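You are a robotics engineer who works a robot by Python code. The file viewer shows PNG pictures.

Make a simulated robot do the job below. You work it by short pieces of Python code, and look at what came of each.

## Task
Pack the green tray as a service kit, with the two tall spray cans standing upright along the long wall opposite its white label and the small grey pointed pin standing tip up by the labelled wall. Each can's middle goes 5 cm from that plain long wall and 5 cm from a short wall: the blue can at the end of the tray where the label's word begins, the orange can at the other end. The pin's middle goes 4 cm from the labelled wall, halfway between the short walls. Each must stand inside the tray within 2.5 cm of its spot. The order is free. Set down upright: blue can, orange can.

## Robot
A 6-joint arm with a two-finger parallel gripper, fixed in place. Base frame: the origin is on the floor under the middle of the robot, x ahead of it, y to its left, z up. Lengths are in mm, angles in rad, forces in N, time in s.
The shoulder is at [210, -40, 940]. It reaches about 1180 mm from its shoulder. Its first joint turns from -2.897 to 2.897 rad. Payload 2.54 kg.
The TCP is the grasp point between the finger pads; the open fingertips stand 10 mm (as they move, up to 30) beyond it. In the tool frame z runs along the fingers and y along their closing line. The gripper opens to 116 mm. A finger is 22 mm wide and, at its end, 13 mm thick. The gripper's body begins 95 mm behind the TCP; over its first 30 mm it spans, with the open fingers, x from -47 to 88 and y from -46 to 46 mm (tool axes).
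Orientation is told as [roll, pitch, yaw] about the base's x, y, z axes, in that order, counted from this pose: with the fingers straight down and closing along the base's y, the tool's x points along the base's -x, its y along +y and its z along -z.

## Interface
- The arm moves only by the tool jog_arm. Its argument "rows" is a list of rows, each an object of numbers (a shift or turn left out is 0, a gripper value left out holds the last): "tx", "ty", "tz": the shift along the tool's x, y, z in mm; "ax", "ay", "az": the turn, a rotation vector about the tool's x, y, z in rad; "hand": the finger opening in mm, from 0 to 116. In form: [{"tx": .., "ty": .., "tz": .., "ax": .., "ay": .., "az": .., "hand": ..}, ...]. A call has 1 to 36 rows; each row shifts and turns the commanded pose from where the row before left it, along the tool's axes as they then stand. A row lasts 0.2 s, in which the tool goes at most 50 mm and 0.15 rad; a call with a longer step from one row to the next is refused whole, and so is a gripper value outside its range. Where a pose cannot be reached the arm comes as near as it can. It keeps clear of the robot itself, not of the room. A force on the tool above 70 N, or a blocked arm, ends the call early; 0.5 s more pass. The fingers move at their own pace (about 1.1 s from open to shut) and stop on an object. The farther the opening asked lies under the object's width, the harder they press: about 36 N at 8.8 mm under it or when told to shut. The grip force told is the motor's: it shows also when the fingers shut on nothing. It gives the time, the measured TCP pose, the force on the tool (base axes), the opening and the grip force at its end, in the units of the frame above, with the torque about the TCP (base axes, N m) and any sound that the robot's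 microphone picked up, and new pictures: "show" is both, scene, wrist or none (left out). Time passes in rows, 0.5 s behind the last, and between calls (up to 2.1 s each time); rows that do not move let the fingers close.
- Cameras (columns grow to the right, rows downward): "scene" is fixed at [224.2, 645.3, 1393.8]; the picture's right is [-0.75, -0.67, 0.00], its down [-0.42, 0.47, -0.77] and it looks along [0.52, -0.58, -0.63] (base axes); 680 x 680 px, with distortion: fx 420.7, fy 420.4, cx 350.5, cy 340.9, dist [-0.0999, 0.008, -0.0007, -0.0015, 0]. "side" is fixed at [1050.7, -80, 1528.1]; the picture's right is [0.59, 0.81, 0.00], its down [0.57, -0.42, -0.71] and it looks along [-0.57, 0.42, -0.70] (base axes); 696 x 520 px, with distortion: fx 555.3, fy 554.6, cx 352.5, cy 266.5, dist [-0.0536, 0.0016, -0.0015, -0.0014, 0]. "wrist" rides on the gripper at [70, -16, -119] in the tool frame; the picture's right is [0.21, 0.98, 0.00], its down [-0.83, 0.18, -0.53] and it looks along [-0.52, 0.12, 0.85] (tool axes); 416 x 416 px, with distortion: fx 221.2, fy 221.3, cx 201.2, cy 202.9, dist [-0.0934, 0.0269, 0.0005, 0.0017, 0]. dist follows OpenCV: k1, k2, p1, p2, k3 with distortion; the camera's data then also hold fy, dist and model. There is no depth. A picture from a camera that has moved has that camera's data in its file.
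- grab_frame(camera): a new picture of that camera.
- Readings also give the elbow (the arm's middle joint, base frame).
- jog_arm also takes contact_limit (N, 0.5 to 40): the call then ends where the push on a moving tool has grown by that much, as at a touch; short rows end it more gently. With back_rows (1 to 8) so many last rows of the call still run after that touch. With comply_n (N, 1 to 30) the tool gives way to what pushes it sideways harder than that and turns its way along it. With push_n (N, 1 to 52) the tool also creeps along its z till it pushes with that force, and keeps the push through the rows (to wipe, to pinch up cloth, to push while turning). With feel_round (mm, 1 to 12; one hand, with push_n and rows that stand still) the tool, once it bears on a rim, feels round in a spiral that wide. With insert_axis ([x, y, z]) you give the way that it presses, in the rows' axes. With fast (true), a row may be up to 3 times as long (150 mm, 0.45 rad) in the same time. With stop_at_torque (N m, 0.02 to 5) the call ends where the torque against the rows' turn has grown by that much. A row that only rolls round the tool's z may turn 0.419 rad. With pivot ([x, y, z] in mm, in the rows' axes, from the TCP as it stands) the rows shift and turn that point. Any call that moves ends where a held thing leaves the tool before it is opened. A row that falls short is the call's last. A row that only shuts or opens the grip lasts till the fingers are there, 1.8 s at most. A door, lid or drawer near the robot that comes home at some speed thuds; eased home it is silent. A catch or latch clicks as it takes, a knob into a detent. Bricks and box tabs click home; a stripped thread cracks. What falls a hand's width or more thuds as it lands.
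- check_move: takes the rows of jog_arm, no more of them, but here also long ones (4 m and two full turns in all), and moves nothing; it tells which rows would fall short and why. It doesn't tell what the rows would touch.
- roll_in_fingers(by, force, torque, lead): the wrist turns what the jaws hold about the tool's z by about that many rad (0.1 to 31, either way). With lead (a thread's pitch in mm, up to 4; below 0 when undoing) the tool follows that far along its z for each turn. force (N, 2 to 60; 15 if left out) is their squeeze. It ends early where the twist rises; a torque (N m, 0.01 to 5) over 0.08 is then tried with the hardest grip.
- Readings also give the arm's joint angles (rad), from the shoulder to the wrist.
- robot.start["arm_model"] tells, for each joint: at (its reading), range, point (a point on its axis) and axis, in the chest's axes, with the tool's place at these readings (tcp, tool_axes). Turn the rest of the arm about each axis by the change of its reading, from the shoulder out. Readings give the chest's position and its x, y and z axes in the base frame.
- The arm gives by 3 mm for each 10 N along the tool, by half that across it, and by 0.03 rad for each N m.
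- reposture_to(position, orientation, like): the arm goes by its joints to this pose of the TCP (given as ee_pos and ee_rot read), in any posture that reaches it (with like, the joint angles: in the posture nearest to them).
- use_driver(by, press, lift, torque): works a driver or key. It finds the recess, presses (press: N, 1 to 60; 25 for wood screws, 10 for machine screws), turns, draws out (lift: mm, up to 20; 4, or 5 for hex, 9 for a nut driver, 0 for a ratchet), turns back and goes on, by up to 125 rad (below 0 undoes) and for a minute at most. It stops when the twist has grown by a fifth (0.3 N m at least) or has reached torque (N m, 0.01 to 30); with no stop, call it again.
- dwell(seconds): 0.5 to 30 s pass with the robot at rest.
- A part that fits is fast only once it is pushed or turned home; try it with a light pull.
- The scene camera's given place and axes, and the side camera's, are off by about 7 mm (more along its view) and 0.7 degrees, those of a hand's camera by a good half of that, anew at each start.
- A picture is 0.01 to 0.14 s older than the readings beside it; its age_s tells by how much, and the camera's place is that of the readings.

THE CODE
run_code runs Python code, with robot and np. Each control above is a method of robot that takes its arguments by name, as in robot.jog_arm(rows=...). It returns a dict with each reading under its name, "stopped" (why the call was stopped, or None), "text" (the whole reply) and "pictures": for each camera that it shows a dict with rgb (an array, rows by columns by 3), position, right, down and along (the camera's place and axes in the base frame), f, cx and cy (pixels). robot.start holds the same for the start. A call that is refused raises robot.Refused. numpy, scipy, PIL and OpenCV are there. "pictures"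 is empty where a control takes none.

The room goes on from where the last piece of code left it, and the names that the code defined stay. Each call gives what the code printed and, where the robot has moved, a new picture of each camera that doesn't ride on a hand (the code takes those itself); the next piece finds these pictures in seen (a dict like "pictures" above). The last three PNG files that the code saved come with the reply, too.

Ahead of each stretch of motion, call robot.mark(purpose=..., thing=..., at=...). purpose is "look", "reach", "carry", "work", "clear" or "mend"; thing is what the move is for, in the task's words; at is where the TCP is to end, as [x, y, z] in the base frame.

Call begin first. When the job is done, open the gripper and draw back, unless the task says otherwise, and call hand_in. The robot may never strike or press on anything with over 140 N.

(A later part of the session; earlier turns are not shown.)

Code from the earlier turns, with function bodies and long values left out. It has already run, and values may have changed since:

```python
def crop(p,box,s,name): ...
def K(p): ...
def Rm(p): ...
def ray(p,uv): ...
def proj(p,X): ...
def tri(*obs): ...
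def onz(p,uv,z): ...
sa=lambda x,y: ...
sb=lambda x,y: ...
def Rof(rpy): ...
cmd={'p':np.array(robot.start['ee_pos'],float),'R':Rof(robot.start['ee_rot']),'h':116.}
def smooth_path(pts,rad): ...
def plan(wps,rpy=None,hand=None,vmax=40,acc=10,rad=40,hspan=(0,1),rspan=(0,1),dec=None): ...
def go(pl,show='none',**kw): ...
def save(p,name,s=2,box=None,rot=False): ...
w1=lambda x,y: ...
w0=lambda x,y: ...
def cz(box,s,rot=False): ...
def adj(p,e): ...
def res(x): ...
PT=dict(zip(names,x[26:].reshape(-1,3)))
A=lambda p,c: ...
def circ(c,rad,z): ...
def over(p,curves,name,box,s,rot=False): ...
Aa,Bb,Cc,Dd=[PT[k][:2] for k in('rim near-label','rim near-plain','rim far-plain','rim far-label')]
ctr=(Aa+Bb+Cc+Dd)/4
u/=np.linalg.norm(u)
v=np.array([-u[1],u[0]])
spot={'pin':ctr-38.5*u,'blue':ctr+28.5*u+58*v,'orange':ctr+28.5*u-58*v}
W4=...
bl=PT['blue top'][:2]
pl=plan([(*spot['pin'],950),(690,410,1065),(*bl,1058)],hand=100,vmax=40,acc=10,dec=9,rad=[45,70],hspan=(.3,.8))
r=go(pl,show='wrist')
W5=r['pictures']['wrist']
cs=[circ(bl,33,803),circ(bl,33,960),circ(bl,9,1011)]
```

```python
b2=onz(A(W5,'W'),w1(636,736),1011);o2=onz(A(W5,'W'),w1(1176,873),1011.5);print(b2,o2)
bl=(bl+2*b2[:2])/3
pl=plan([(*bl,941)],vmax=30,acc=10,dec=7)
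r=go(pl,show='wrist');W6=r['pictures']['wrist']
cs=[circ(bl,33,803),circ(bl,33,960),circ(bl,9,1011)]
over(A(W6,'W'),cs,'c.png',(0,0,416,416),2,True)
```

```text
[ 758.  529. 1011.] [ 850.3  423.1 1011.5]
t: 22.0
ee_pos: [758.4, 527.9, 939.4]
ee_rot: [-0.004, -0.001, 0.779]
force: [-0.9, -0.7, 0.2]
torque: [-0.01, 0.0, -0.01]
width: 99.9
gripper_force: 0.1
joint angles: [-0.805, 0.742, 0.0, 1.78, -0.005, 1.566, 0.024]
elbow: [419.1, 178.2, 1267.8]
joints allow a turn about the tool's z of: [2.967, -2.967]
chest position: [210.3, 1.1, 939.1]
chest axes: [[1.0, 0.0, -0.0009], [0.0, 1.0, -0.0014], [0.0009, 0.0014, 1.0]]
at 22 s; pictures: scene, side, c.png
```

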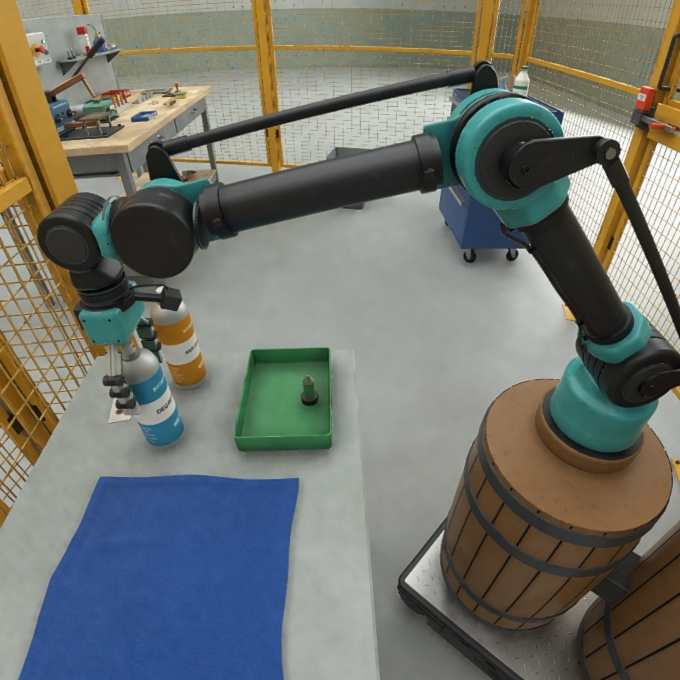

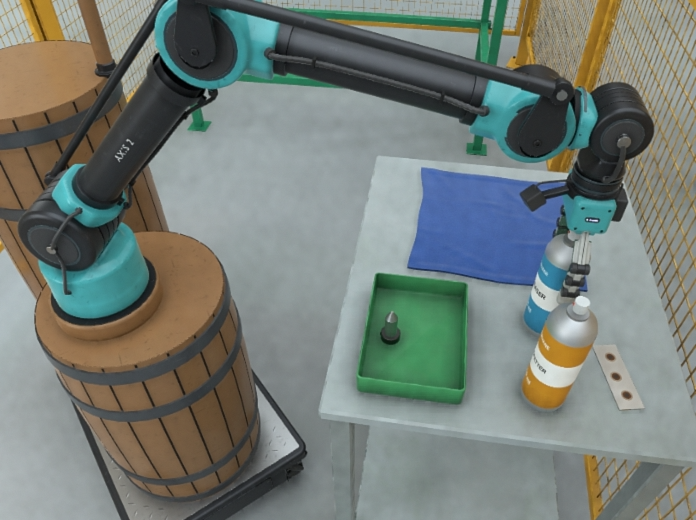

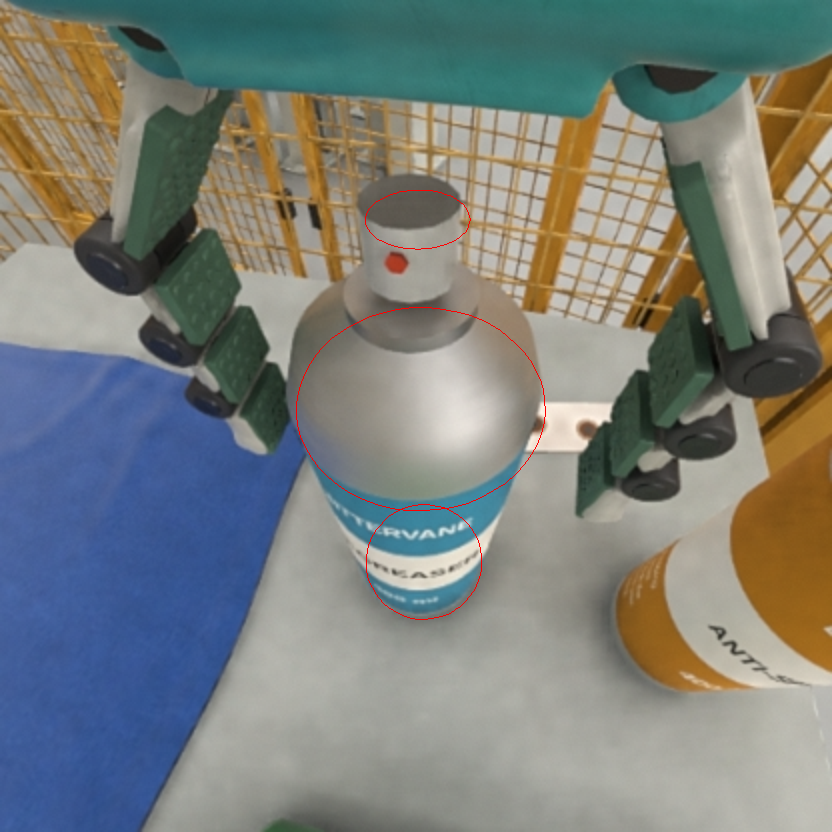

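```python
for k in('blue','orange'): spot[k]=spot[k]+np.array([1.5,1.2])
r=robot.jog_arm(rows=[{'hand':54}],show='wrist');cmd['h']=54.;print(r['text'])
save(r['pictures']['wrist'],'b.png',2,rot=True)
if 60<r['width']<70 and r['gripper_force']>15:
    sp=spot['blue']
    robot.mark(purpose='carry',thing='blue can',at=[float(sp[0]),float(sp[1]),944])
    pl=plan([(*bl,1015),(*sp,1015),(*sp,956)],vmax=30,acc=8,dec=6,rad=[35,28])
    r=go(pl,show='wrist');W7=r['pictures']['wrist'];save(W7,'c.png',2,rot=True)
```

```text
t: 22.9
ee_pos: [758.9, 530.0, 939.5]
ee_rot: [0.001, -0.001, 0.781]
force: [-0.4, -0.8, 0.2]
mean force: [-0.37, 0.29, 0.32]
torque: [0.02, -0.04, 0.04]
width: 64.7
gripper_force: 35.3
joint angles: [-0.803, 0.745, 0.0, 1.775, 0.0, 1.569, 0.023]
elbow: [421.5, 178.7, 1268.8]
joints allow a turn about the tool's z of: [2.967, -2.967]
chest position: [210.3, 1.1, 939.1]
chest axes: [[1.0, 0.0, -0.0009], [0.0, 1.0, -0.0014], [0.0009, 0.0014, 1.0]]
t: 26.2
ee_pos: [639.5, 392.3, 954.1]
ee_rot: [0.001, -0.001, 0.781]
force: [0.0, 0.1, -5.3]
torque: [0.01, -0.02, 0.01]
width: 64.7
gripper_force: 35.5
joint angles: [-0.789, 0.335, 0.0, 1.984, 0.0, 1.569, 0.01]
elbow: [312.9, 65.3, 1360.0]
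joints allow a turn about the tool's z of: [2.967, -2.967]
chest position: [210.3, 0.7, 939.1]
chest axes: [[1.0, 0.0, -0.0009], [0.0, 1.0, -0.001], [0.0009, 0.001, 1.0]]
at 26 s; pictures: scene, side, b.png, c.png
```

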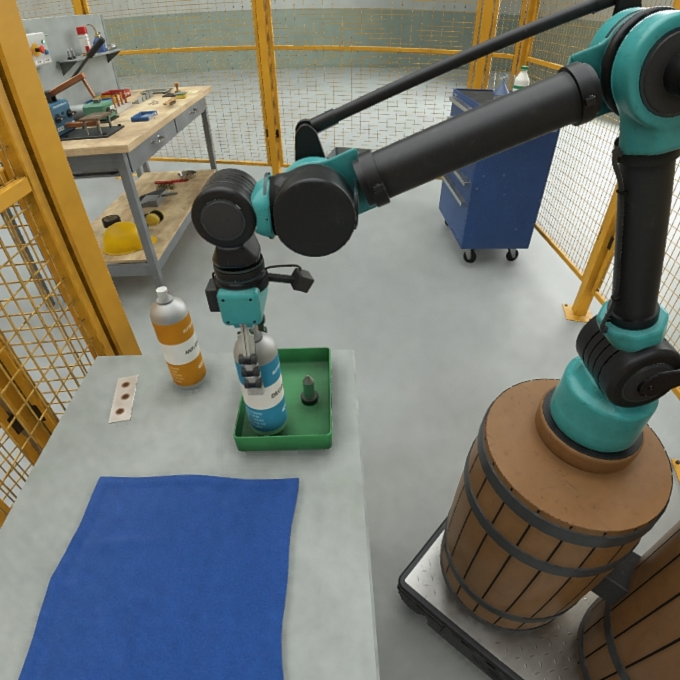

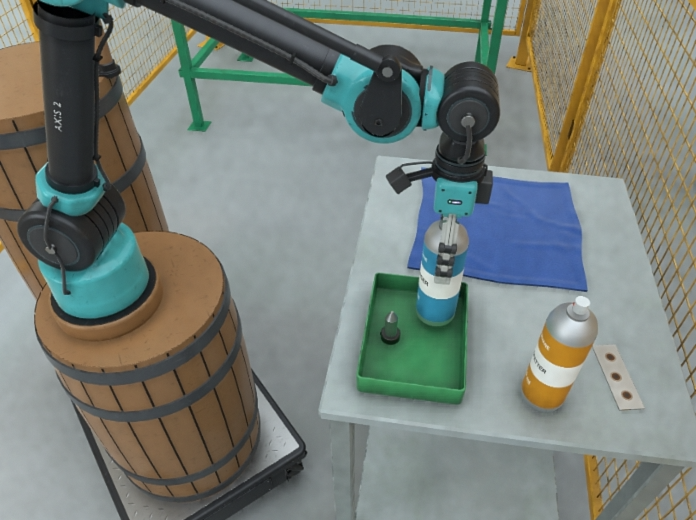

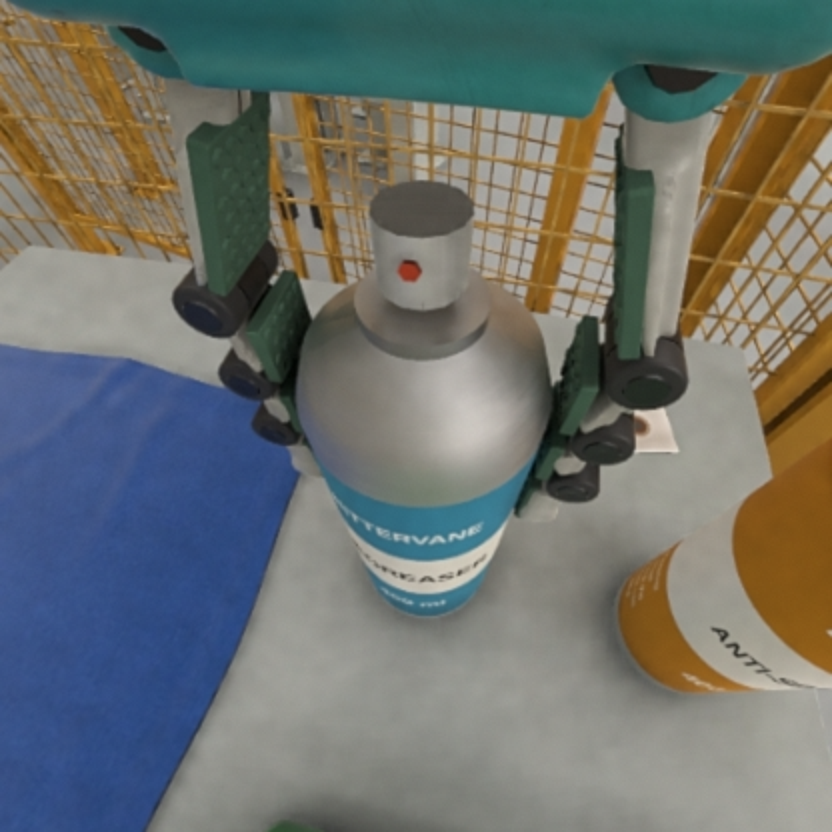

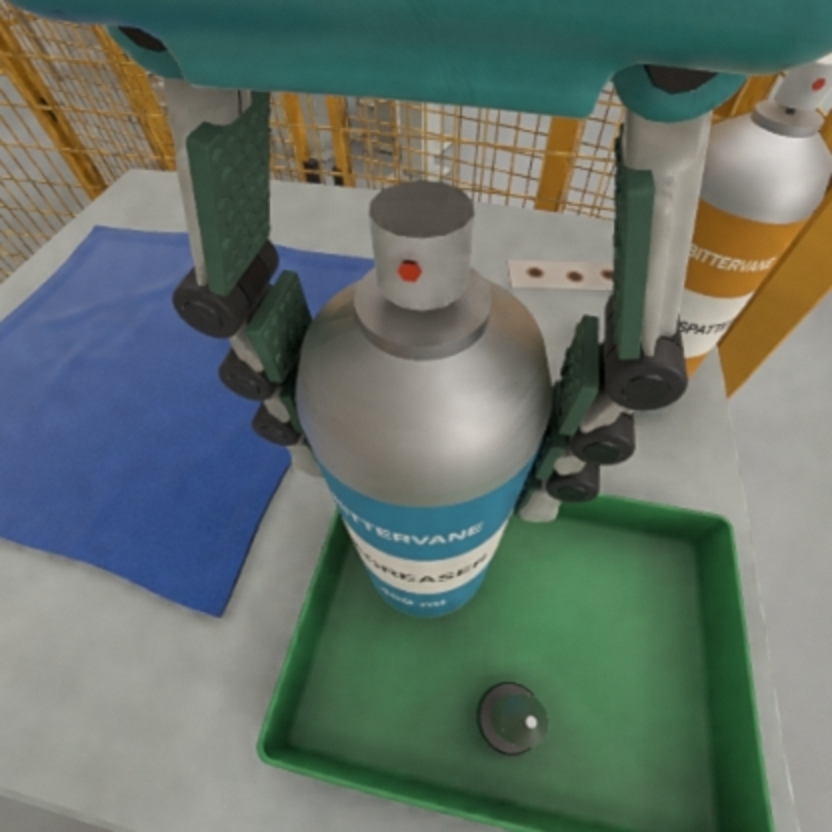

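```python
r=robot.jog_arm(rows=[{'tz':4},{'tz':3}]+[{'tz':1.5}]*8,contact_limit=6,show='wrist');print(r['text'])
save(r['pictures']['wrist'],'c.png',2,rot=True)
```

```text
t: 28.2
ee_pos: [638.8, 394.1, 942.9]
ee_rot: [0.001, -0.001, 0.781]
force: [0.7, -1.0, -4.1]
torque: [0.03, 0.02, 0.01]
width: 64.7
gripper_force: 35.5
joint angles: [-0.791, 0.347, 0.0, 2.011, 0.0, 1.569, 0.01]
elbow: [314.7, 68.8, 1358.1]
joints allow a turn about the tool's z of: [2.967, -2.967]
chest position: [210.3, 0.7, 939.1]
chest axes: [[1.0, 0.0, -0.0009], [0.0, 1.0, -0.001], [0.0009, 0.001, 1.0]]
stopped in row 7: the force on the tool changed by as much as was asked; the commanded pose now lies on the row's line, as far along as the tool got
at 28 s; pictures: scene, side, c.png
```

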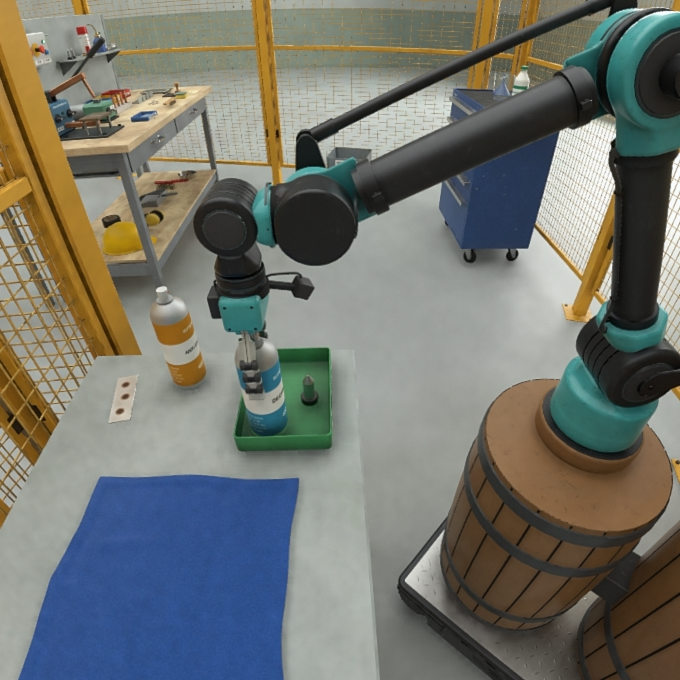

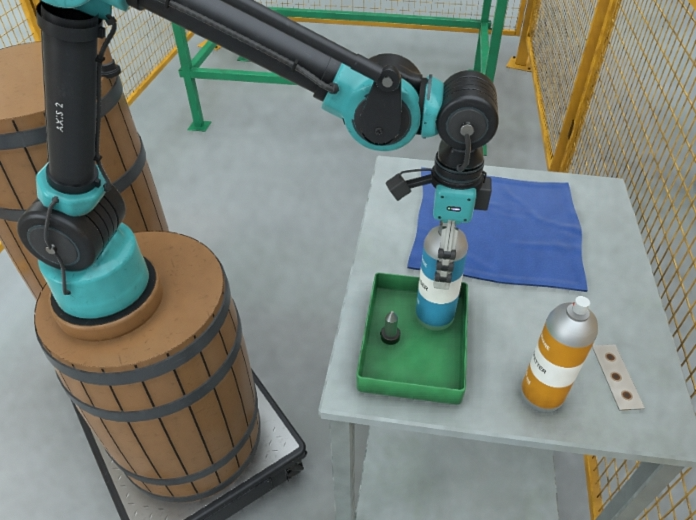

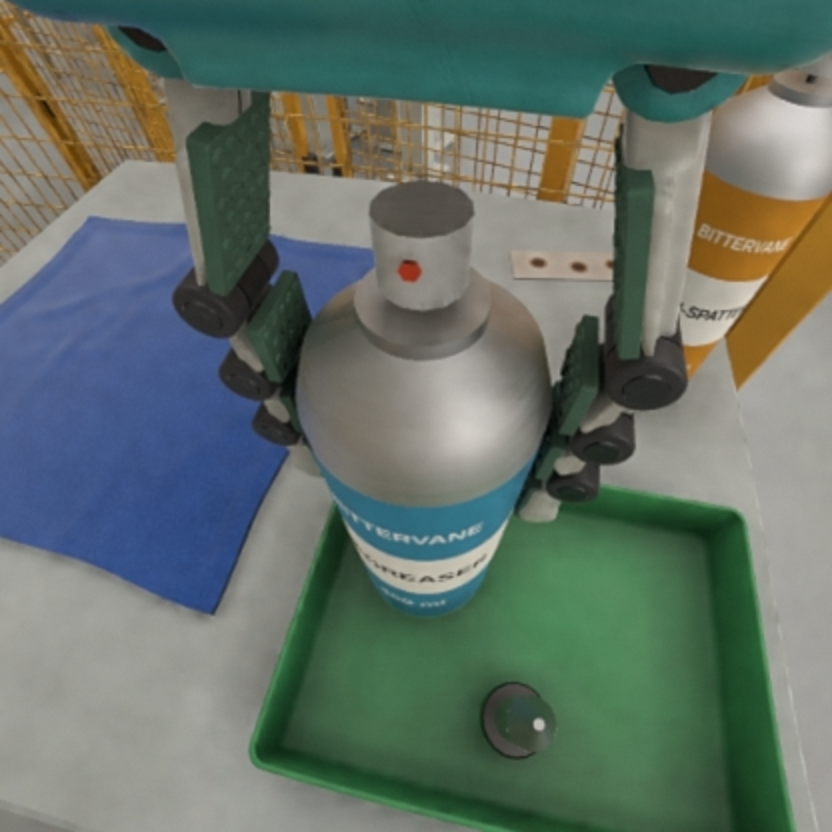

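```python
cmd['p']=np.array([*spot['blue'],943.4])
robot.mark(purpose='clear',thing='blue can',at=[638.,393.,942.5])
r=robot.jog_arm(rows=[{'tz':1},{'hand':98}]);cmd['h']=98.;cmd['p'][2]-=1;print(r['ee_pos'],r['width'],r['force'])
og=(PT['orange top'][:2]+2*o2[:2])/3
if r['width']>92:
    robot.mark(purpose='reach',thing='orange can',at=[float(og[0]),float(og[1]),941])
    pl=plan([(*spot['blue'],1068),(*og,1068),(*og,1045)],vmax=38,acc=10,dec=8,rad=[35,40])
    r=go(pl,show='wrist');W8=r['pictures']['wrist']
    over(A(W8,'W'),[circ(og,33,803),circ(og,33,960),circ(og,9,1011)],'c.png',(0,0,416,416),3,True)
```

```text
[639.0, 392.8, 942.2] 98.0 [0.0, -0.3, -0.2]
t: 32.5
ee_pos: [849.8, 421.9, 1046.2]
ee_rot: [0.001, 0.001, 0.781]
force: [0.1, 0.1, -0.2]
torque: [0.03, 0.0, 0.01]
width: 98.0
gripper_force: 0.0
joint angles: [-0.625, 0.721, 0.0, 1.524, 0.0, 1.571, -0.155]
elbow: [447.8, 129.9, 1276.1]
joints allow a turn about the tool's z of: [3.142, -2.793]
chest position: [210.4, 0.8, 939.1]
chest axes: [[1.0, 0.0, -0.001], [0.0, 1.0, -0.0011], [0.001, 0.0011, 1.0]]
at 33 s; pictures: scene, side, c.png
```

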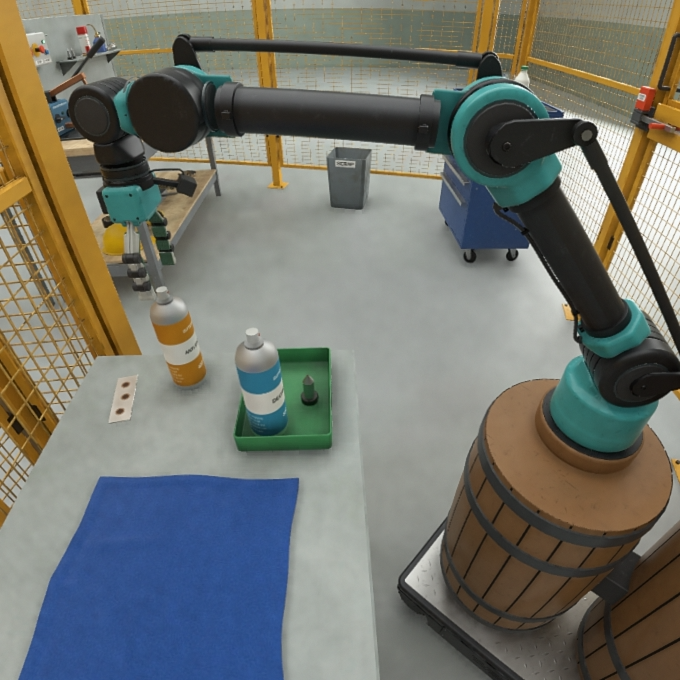

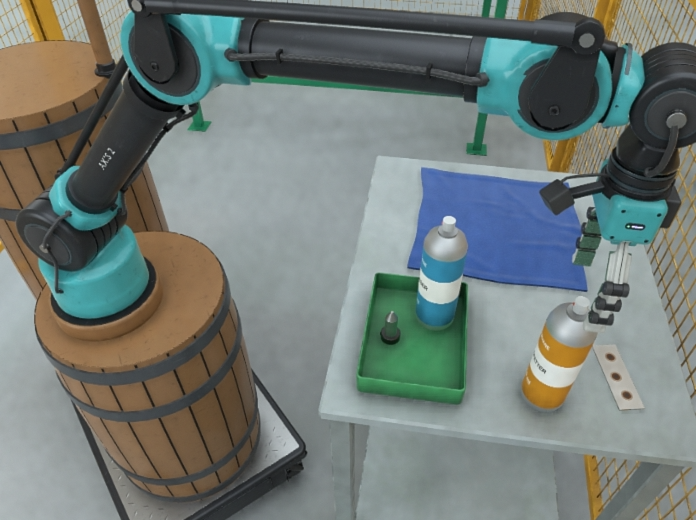

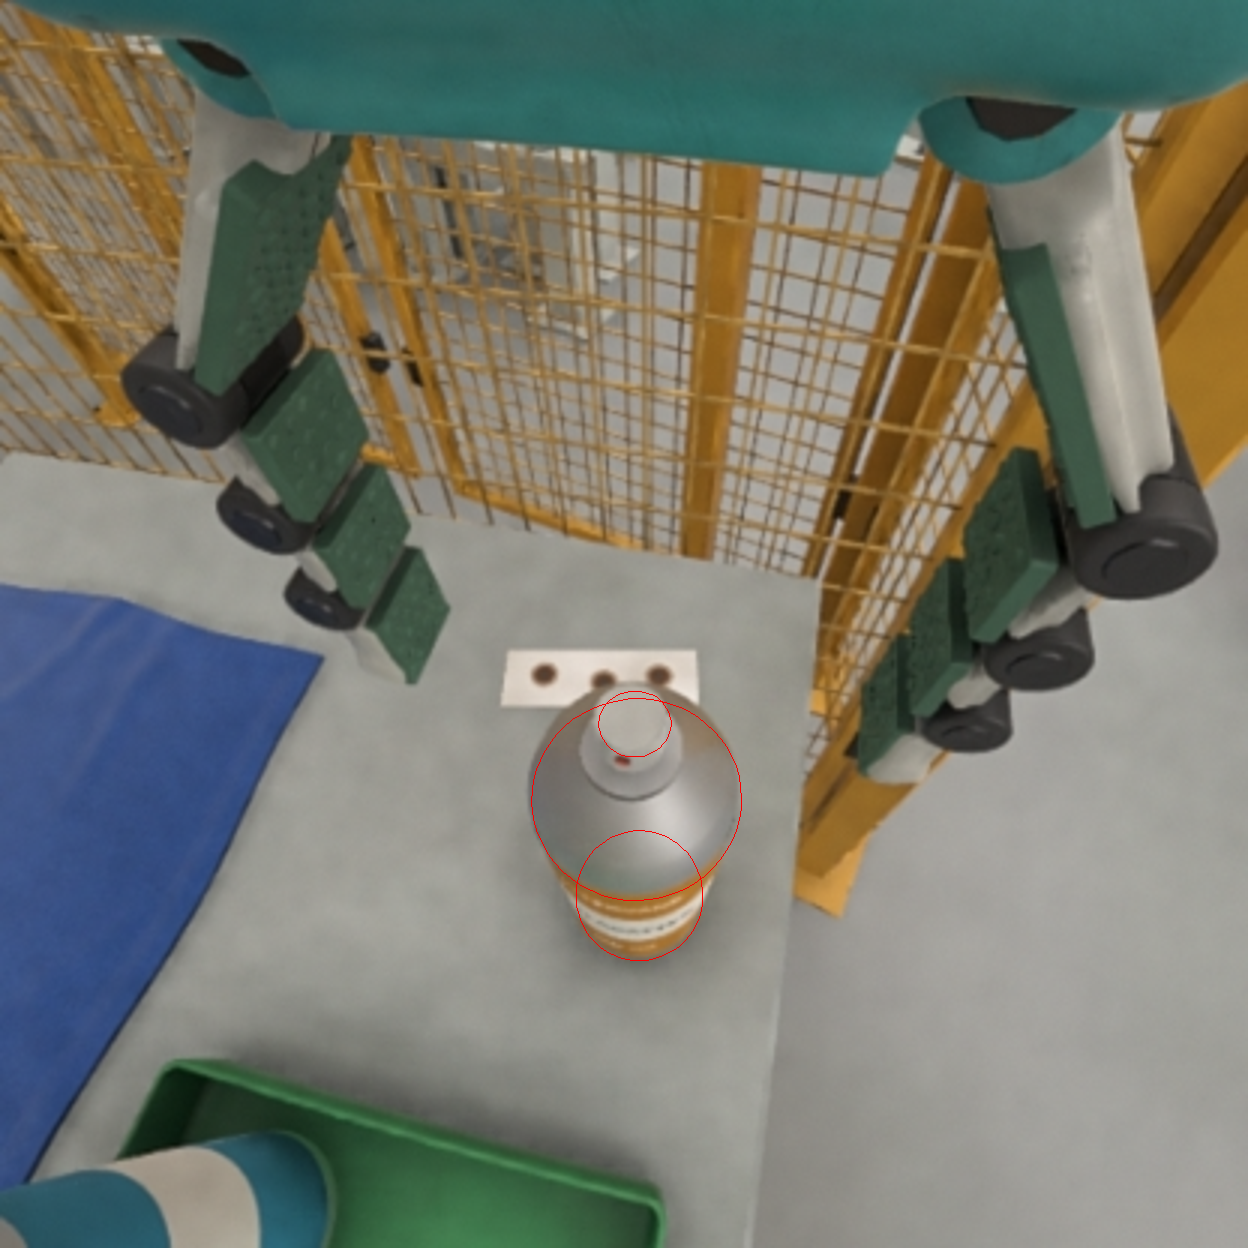

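```python
og=onz(A(W8,'W'),w1(632,720),1011.5)[:2];print(og)
pl=plan([(*og,941)],vmax=30,acc=10,dec=7)
r=go(pl,show='wrist');W9=r['pictures']['wrist']
over(A(W9,'W'),[circ(og,33,803),circ(og,33,960),circ(og,9,1011)],'c.png',(0,0,416,416),2,True)
```

```text
[849.3 423.4]
t: 34.2
ee_pos: [848.6, 423.9, 942.2]
ee_rot: [0.001, 0.001, 0.781]
force: [0.0, 0.4, 0.7]
torque: [-0.01, -0.02, -0.03]
width: 98.0
gripper_force: 0.1
joint angles: [-0.628, 0.744, 0.0, 1.773, 0.0, 1.571, -0.152]
elbow: [454.7, 136.8, 1271.3]
joints allow a turn about the tool's z of: [3.142, -2.793]
chest position: [210.4, 0.9, 939.1]
chest axes: [[1.0, 0.0, -0.001], [0.0, 1.0, -0.0012], [0.001, 0.0012, 1.0]]
at 34 s; pictures: scene, side, c.png
```

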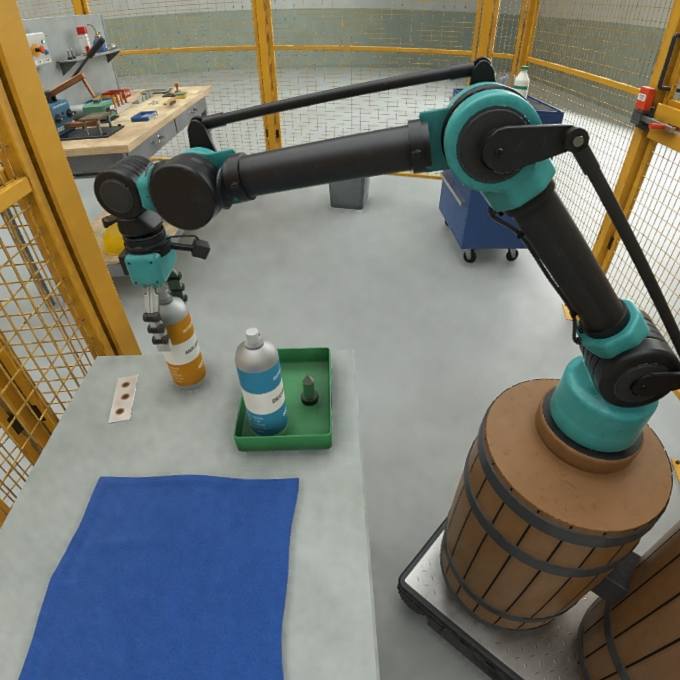

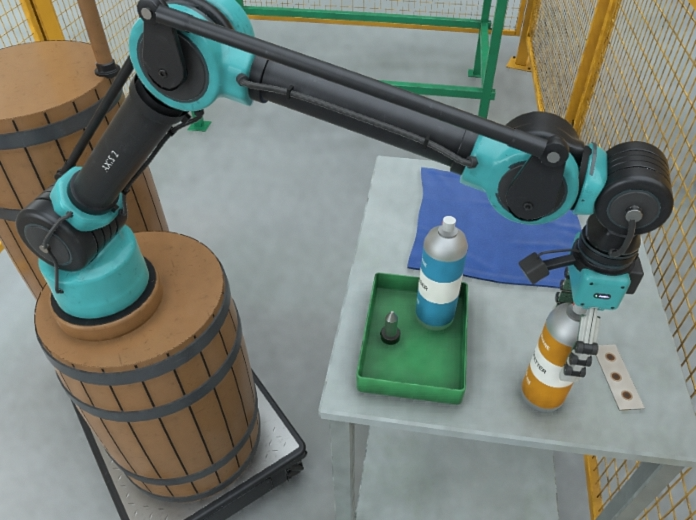

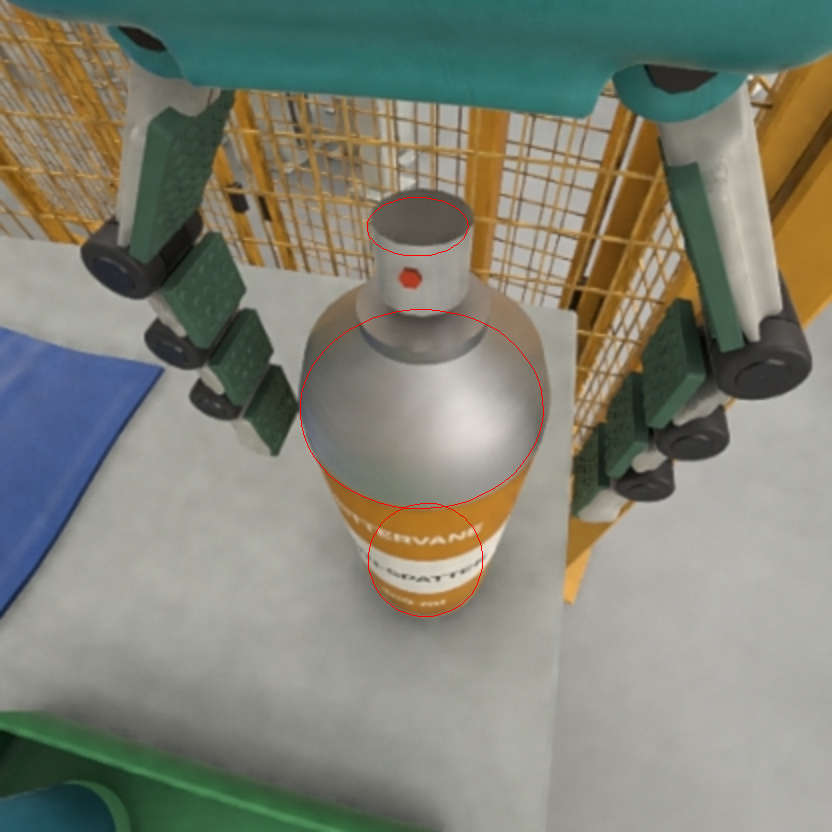

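```python
r=robot.jog_arm(rows=[{'hand':54}],show='wrist');cmd['h']=54.;print(r['text'])
save(r['pictures']['wrist'],'b.png',2,rot=True)
if 60<r['width']<70 and r['gripper_force']>15:
    sp=spot['orange']
    robot.mark(purpose='carry',thing='orange can',at=[float(sp[0]),float(sp[1]),945])
    pl=plan([(*og,1015),(*sp,1015),(*sp,956)],vmax=30,acc=8,dec=6,rad=[35,28])
    r=go(pl,show='wrist');W10=r['pictures']['wrist'];save(W10,'c.png',2,rot=True)
```

```text
t: 35.4
ee_pos: [848.3, 423.5, 942.5]
ee_rot: [0.001, -0.003, 0.781]
force: [0.9, 0.7, 0.6]
mean force: [0.18, 0.32, -0.1]
torque: [-0.01, 0.0, 0.03]
width: 64.5
gripper_force: 35.6
joint angles: [-0.628, 0.74, 0.0, 1.775, 0.0, 1.567, -0.152]
elbow: [450.4, 136.0, 1267.6]
joints allow a turn about the tool's z of: [3.142, -2.793]
chest position: [210.4, 0.9, 939.1]
chest axes: [[1.0, 0.0, -0.001], [0.0, 1.0, -0.0011], [0.001, 0.0011, 1.0]]
t: 38.5
ee_pos: [721.5, 311.2, 956.9]
ee_rot: [0.001, -0.005, 0.779]
force: [0.3, 0.4, -4.2]
torque: [-0.01, 0.05, -0.01]
width: 64.5
gripper_force: 35.4
joint angles: [-0.602, 0.354, 0.0, 1.972, 0.0, 1.567, -0.176]
elbow: [334.4, 45.7, 1357.9]
joints allow a turn about the tool's z of: [3.142, -2.793]
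chest position: [209.7, -0.3, 939.5]
chest axes: [[1.0, 0.0, -0.0009], [0.0, 1.0, -0.0008], [0.0009, 0.0008, 1.0]]
at 39 s; pictures: scene, side, b.png, c.png
```

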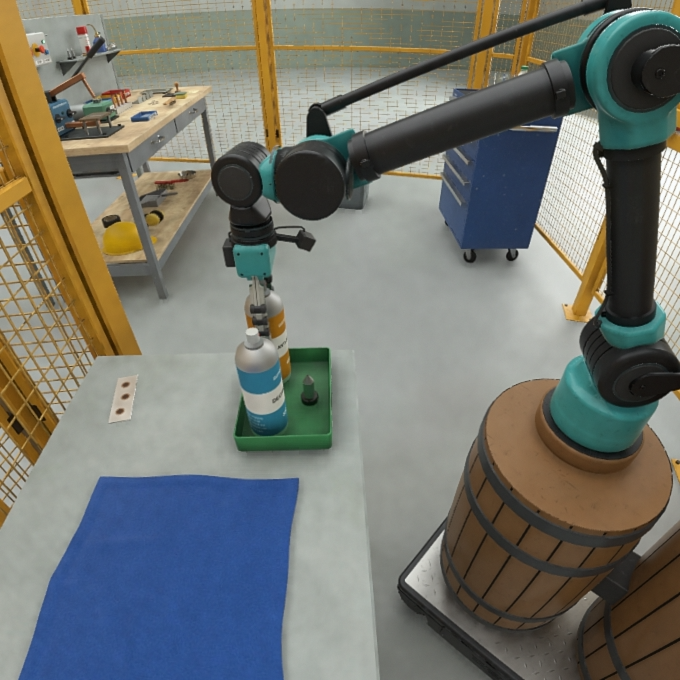

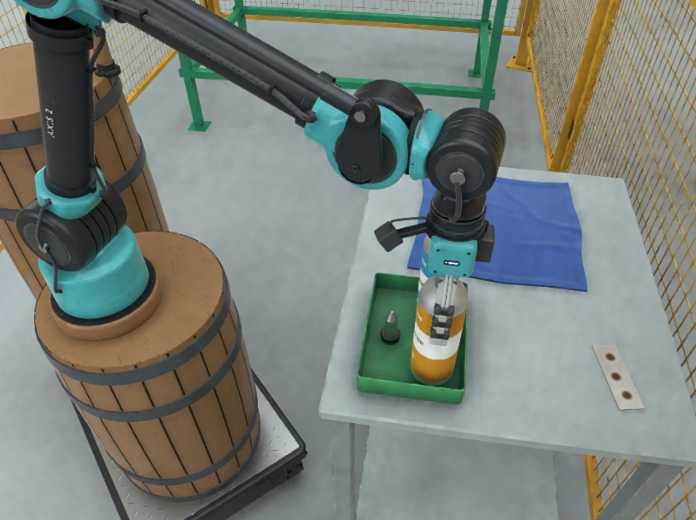

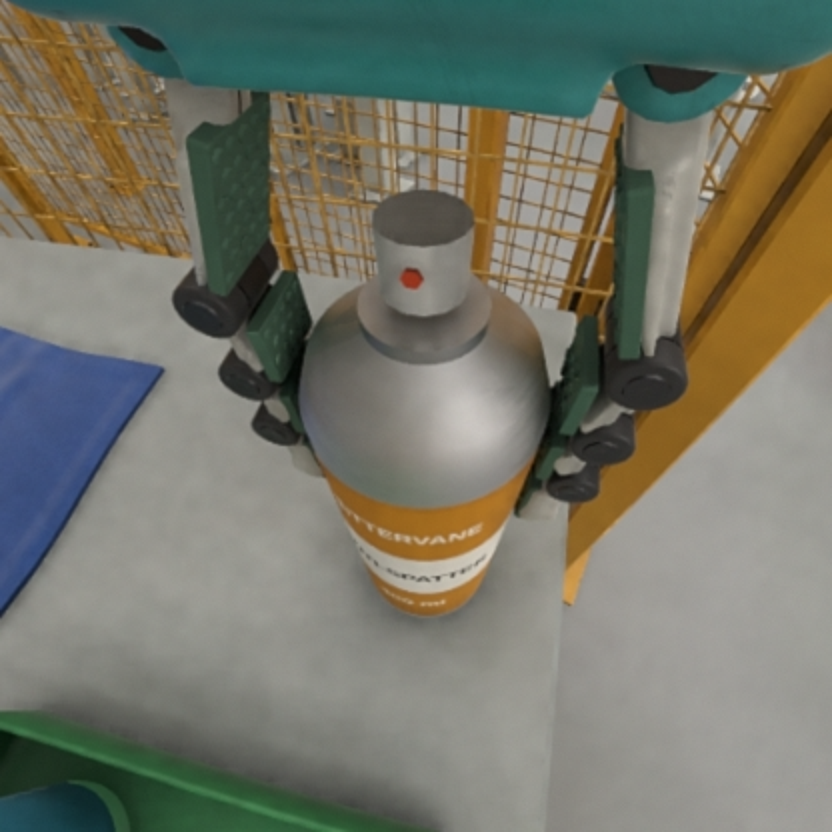

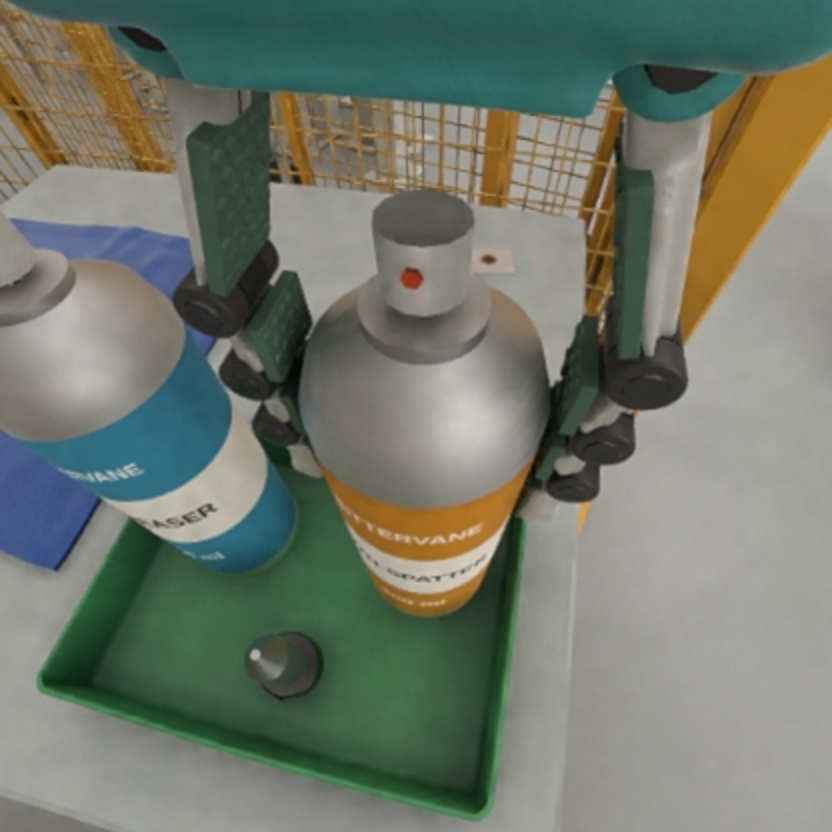

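```python
r=robot.jog_arm(rows=[{'tz':4},{'tz':3}]+[{'tz':1.5}]*8,contact_limit=6);print(r['text'])
if r['stopped'] and 942<r['ee_pos'][2]<948.5:
    cmd['p']=np.array([*spot['orange'],r['ee_pos'][2]-.5])
    robot.mark(purpose='clear',thing='orange can',at=[620,210,1125])
    r=robot.jog_arm(rows=[{'tz':1},{'hand':88}]);cmd['h']=88.;print(r['ee_pos'],r['width'],r['force'])
    if r['width']>84:
        pl=plan([(*spot['orange'],1105),(620,210,1125)],hand=116,vmax=36,acc=9,dec=8,rad=45,hspan=(.5,.9))
        r=go(pl,show='wrist');W11=r['pictures']['wrist'];save(W11,'c.png',3,rot=True)
```

```text
t: 40.7
ee_pos: [719.0, 310.9, 946.4]
ee_rot: [0.001, -0.005, 0.779]
force: [0.4, 0.5, -3.8]
torque: [0.01, 0.01, 0.02]
width: 64.5
gripper_force: 35.3
joint angles: [-0.602, 0.361, 0.0, 1.998, 0.0, 1.566, -0.178]
elbow: [341.2, 50.5, 1356.8]
joints allow a turn about the tool's z of: [3.142, -2.793]
chest position: [209.7, -0.3, 939.5]
chest axes: [[1.0, 0.0, -0.0009], [0.0, 1.0, -0.0008], [0.0009, 0.0008, 1.0]]
stopped in row 8: the force on the tool changed by as much as was asked; the commanded pose now lies on the row's line, as far along as the tool got
[720.5, 312.5, 942.7] 87.8 [0.1, 0.7, -0.6]
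t: 45.4
ee_pos: [621.2, 211.3, 1123.5]
ee_rot: [0.001, -0.001, 0.781]
force: [-0.6, 0.2, 0.4]
torque: [0.0, -0.02, 0.0]
width: 116.0
gripper_force: 0.1
joint angles: [-0.548, -0.03, 0.0, 1.611, 0.0, 1.571, -0.232]
elbow: [202.2, -48.1, 1385.4]
joints allow a turn about the tool's z of: [3.142, -2.793]
chest position: [209.4, -0.8, 939.6]
chest axes: [[1.0, 0.0, -0.0007], [0.0, 1.0, -0.0003], [0.0007, 0.0003, 1.0]]
at 45 s; pictures: scene, side, c.png
```

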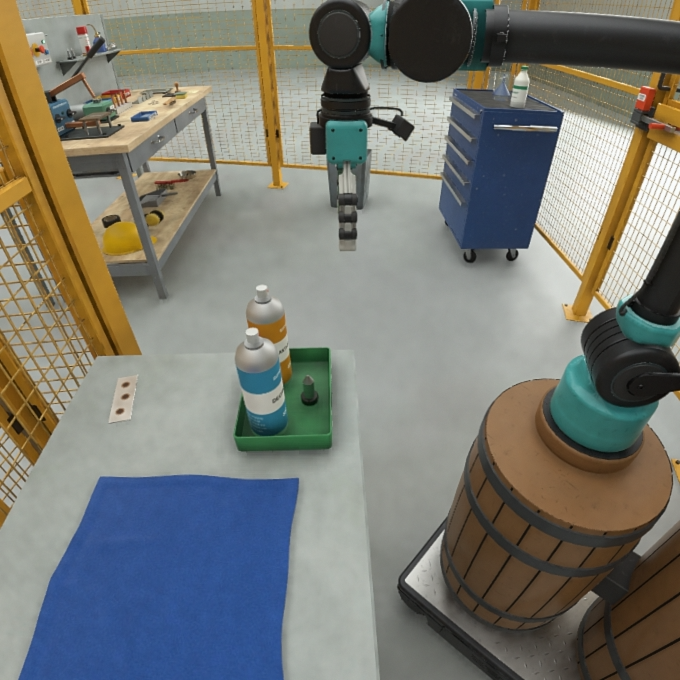

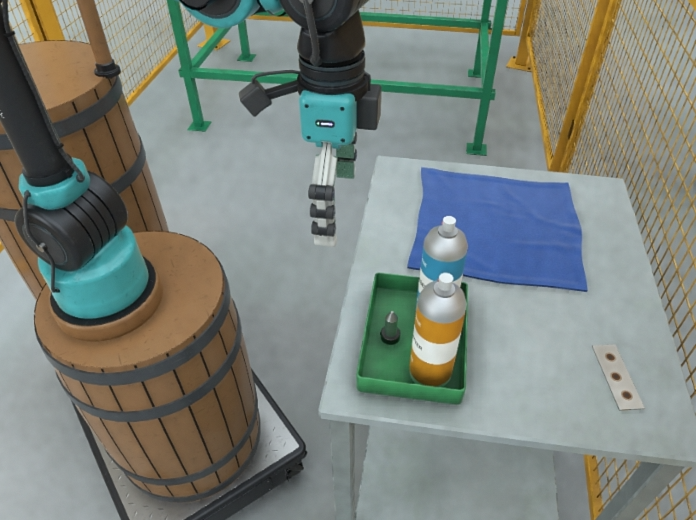

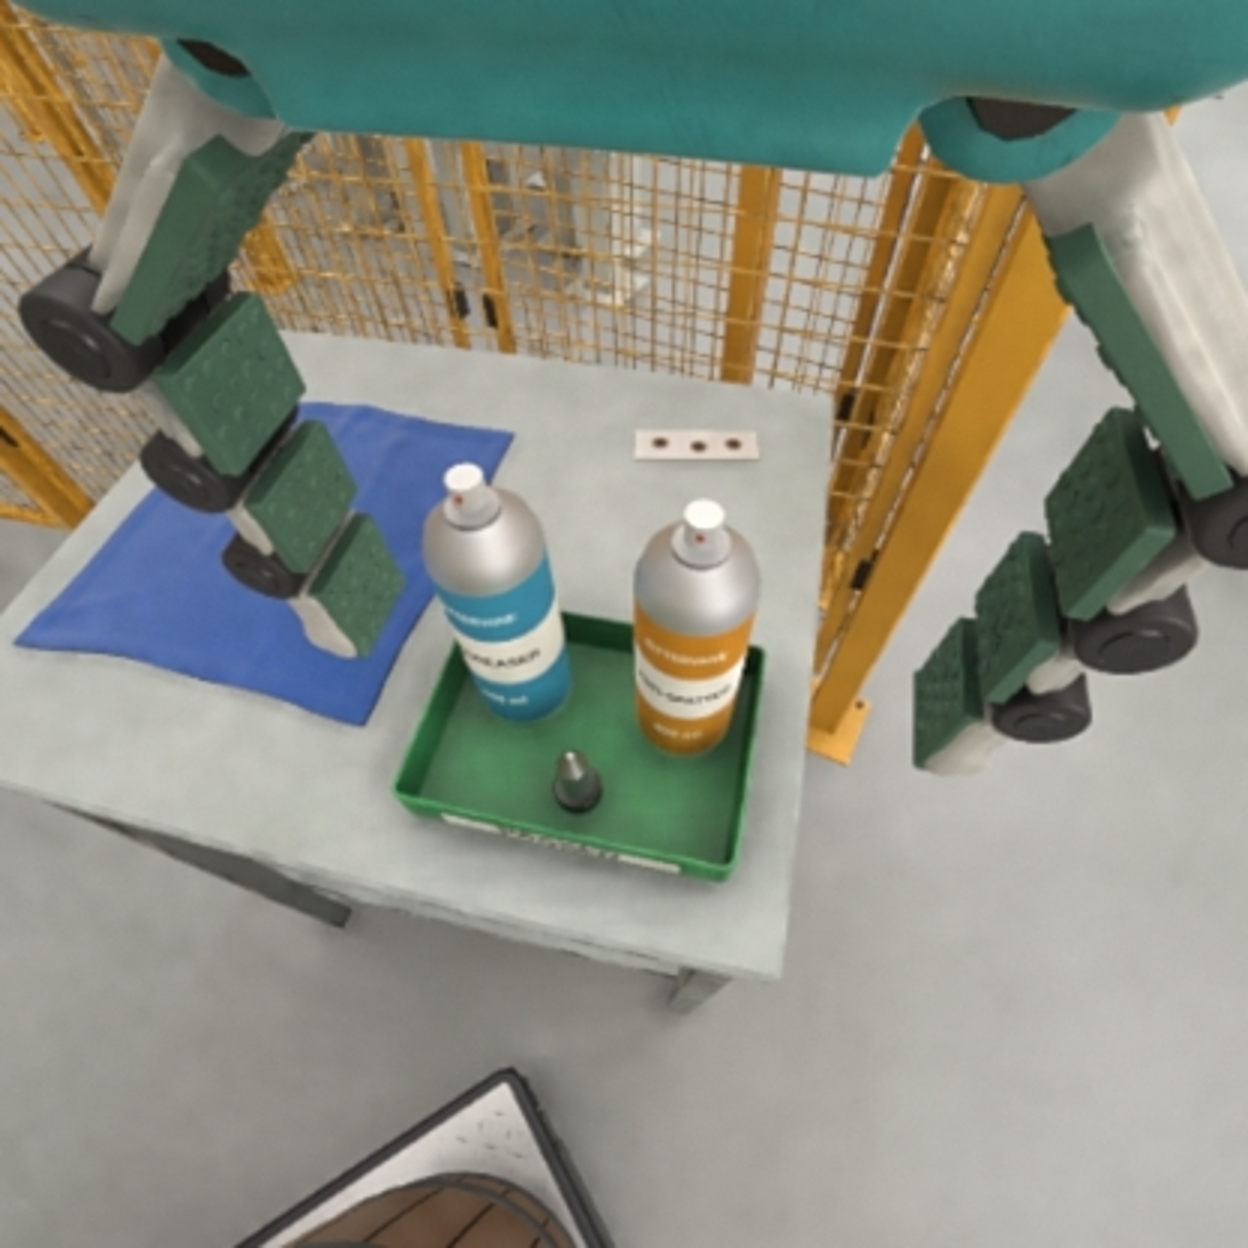

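```python
Sf,Df,Wf=A(seen['scene'],'S'),A(seen['side'],'D'),A(W11,'W')
fin={'blue':((251.5,331),(449,220.5),(464,477)),'orange':((262,288),(446,278),(704,514)),'pin':((308,376),(391,310.5),(570,756))}
hw=(np.dot(Bb-Aa,u)+np.dot(Cc-Dd,u))/4;hl=(np.dot(Aa-Dd,v)+np.dot(Bb-Cc,v))/4
for k,(a,b,c) in fin.items():
    X,e=tri((Sf,a),(Df,b),(Wf,w1(*c)));d=X[:2]-ctr
    print(k,X,e,'plain %.0f label %.0f P-end %.0f D-end %.0f'%(hw-d@u,hw+d@u,hl-d@v,hl+d@v))
rim=np.array([PT[k] for k in('rim near-label','rim near-plain','rim far-plain','rim far-label','rim near-label')])
over(Df,[rim,circ(spot['blue'],33,807),circ(spot['orange'],33,807),circ(spot['pin'],16,807)],'b.png',(330,200,510,420),5)
```

```text
blue [ 639.6  390.8 1015.1] [0.8, 0.5, 1.1] plain 48 label 108 P-end 52 D-end 162
orange [ 720.3  308.5 1014.8] [1.9, 0.4, 1.8] plain 48 label 108 P-end 167 D-end 47
pin [628.8 302.  868.3] [1.6, 2.0, 2.7] plain 118 label 38 P-end 108 D-end 106
at 45 s; pictures: b.png
```

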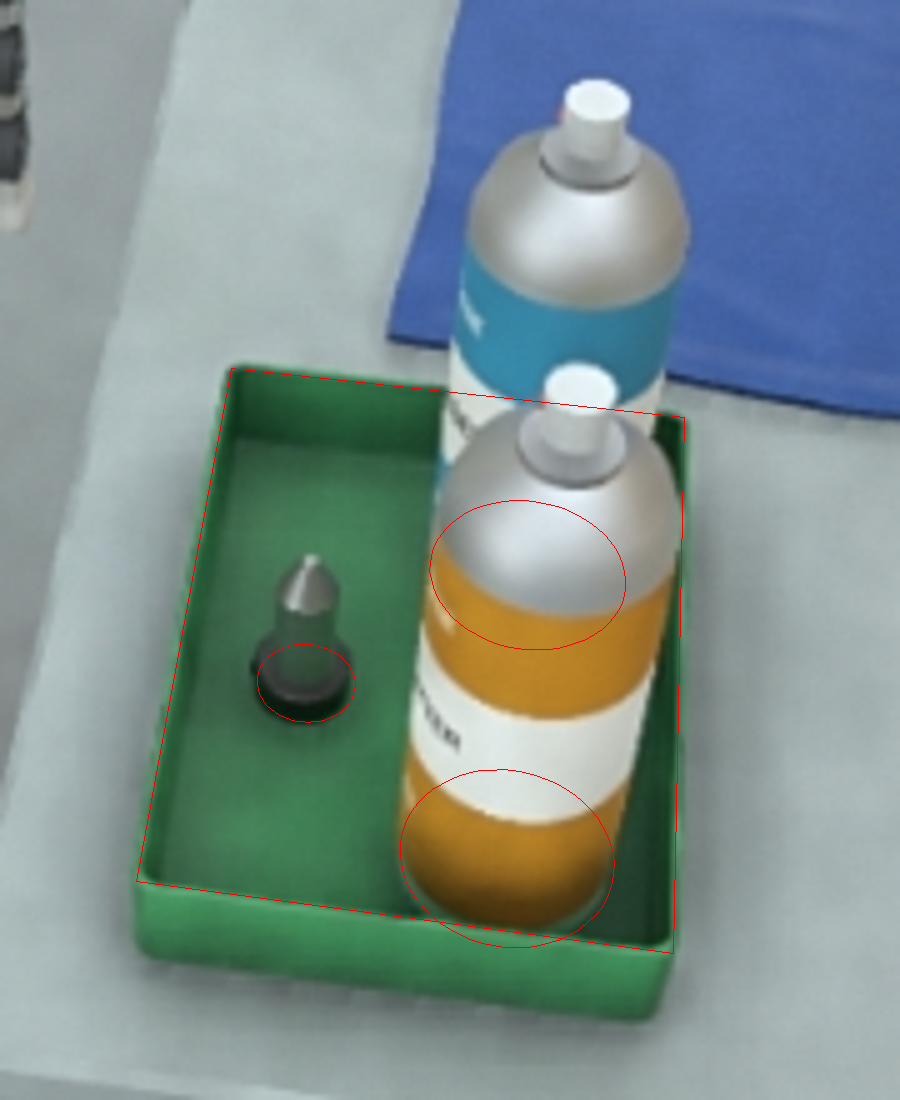

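Request:
hand_in()

```text
Handed in.
```

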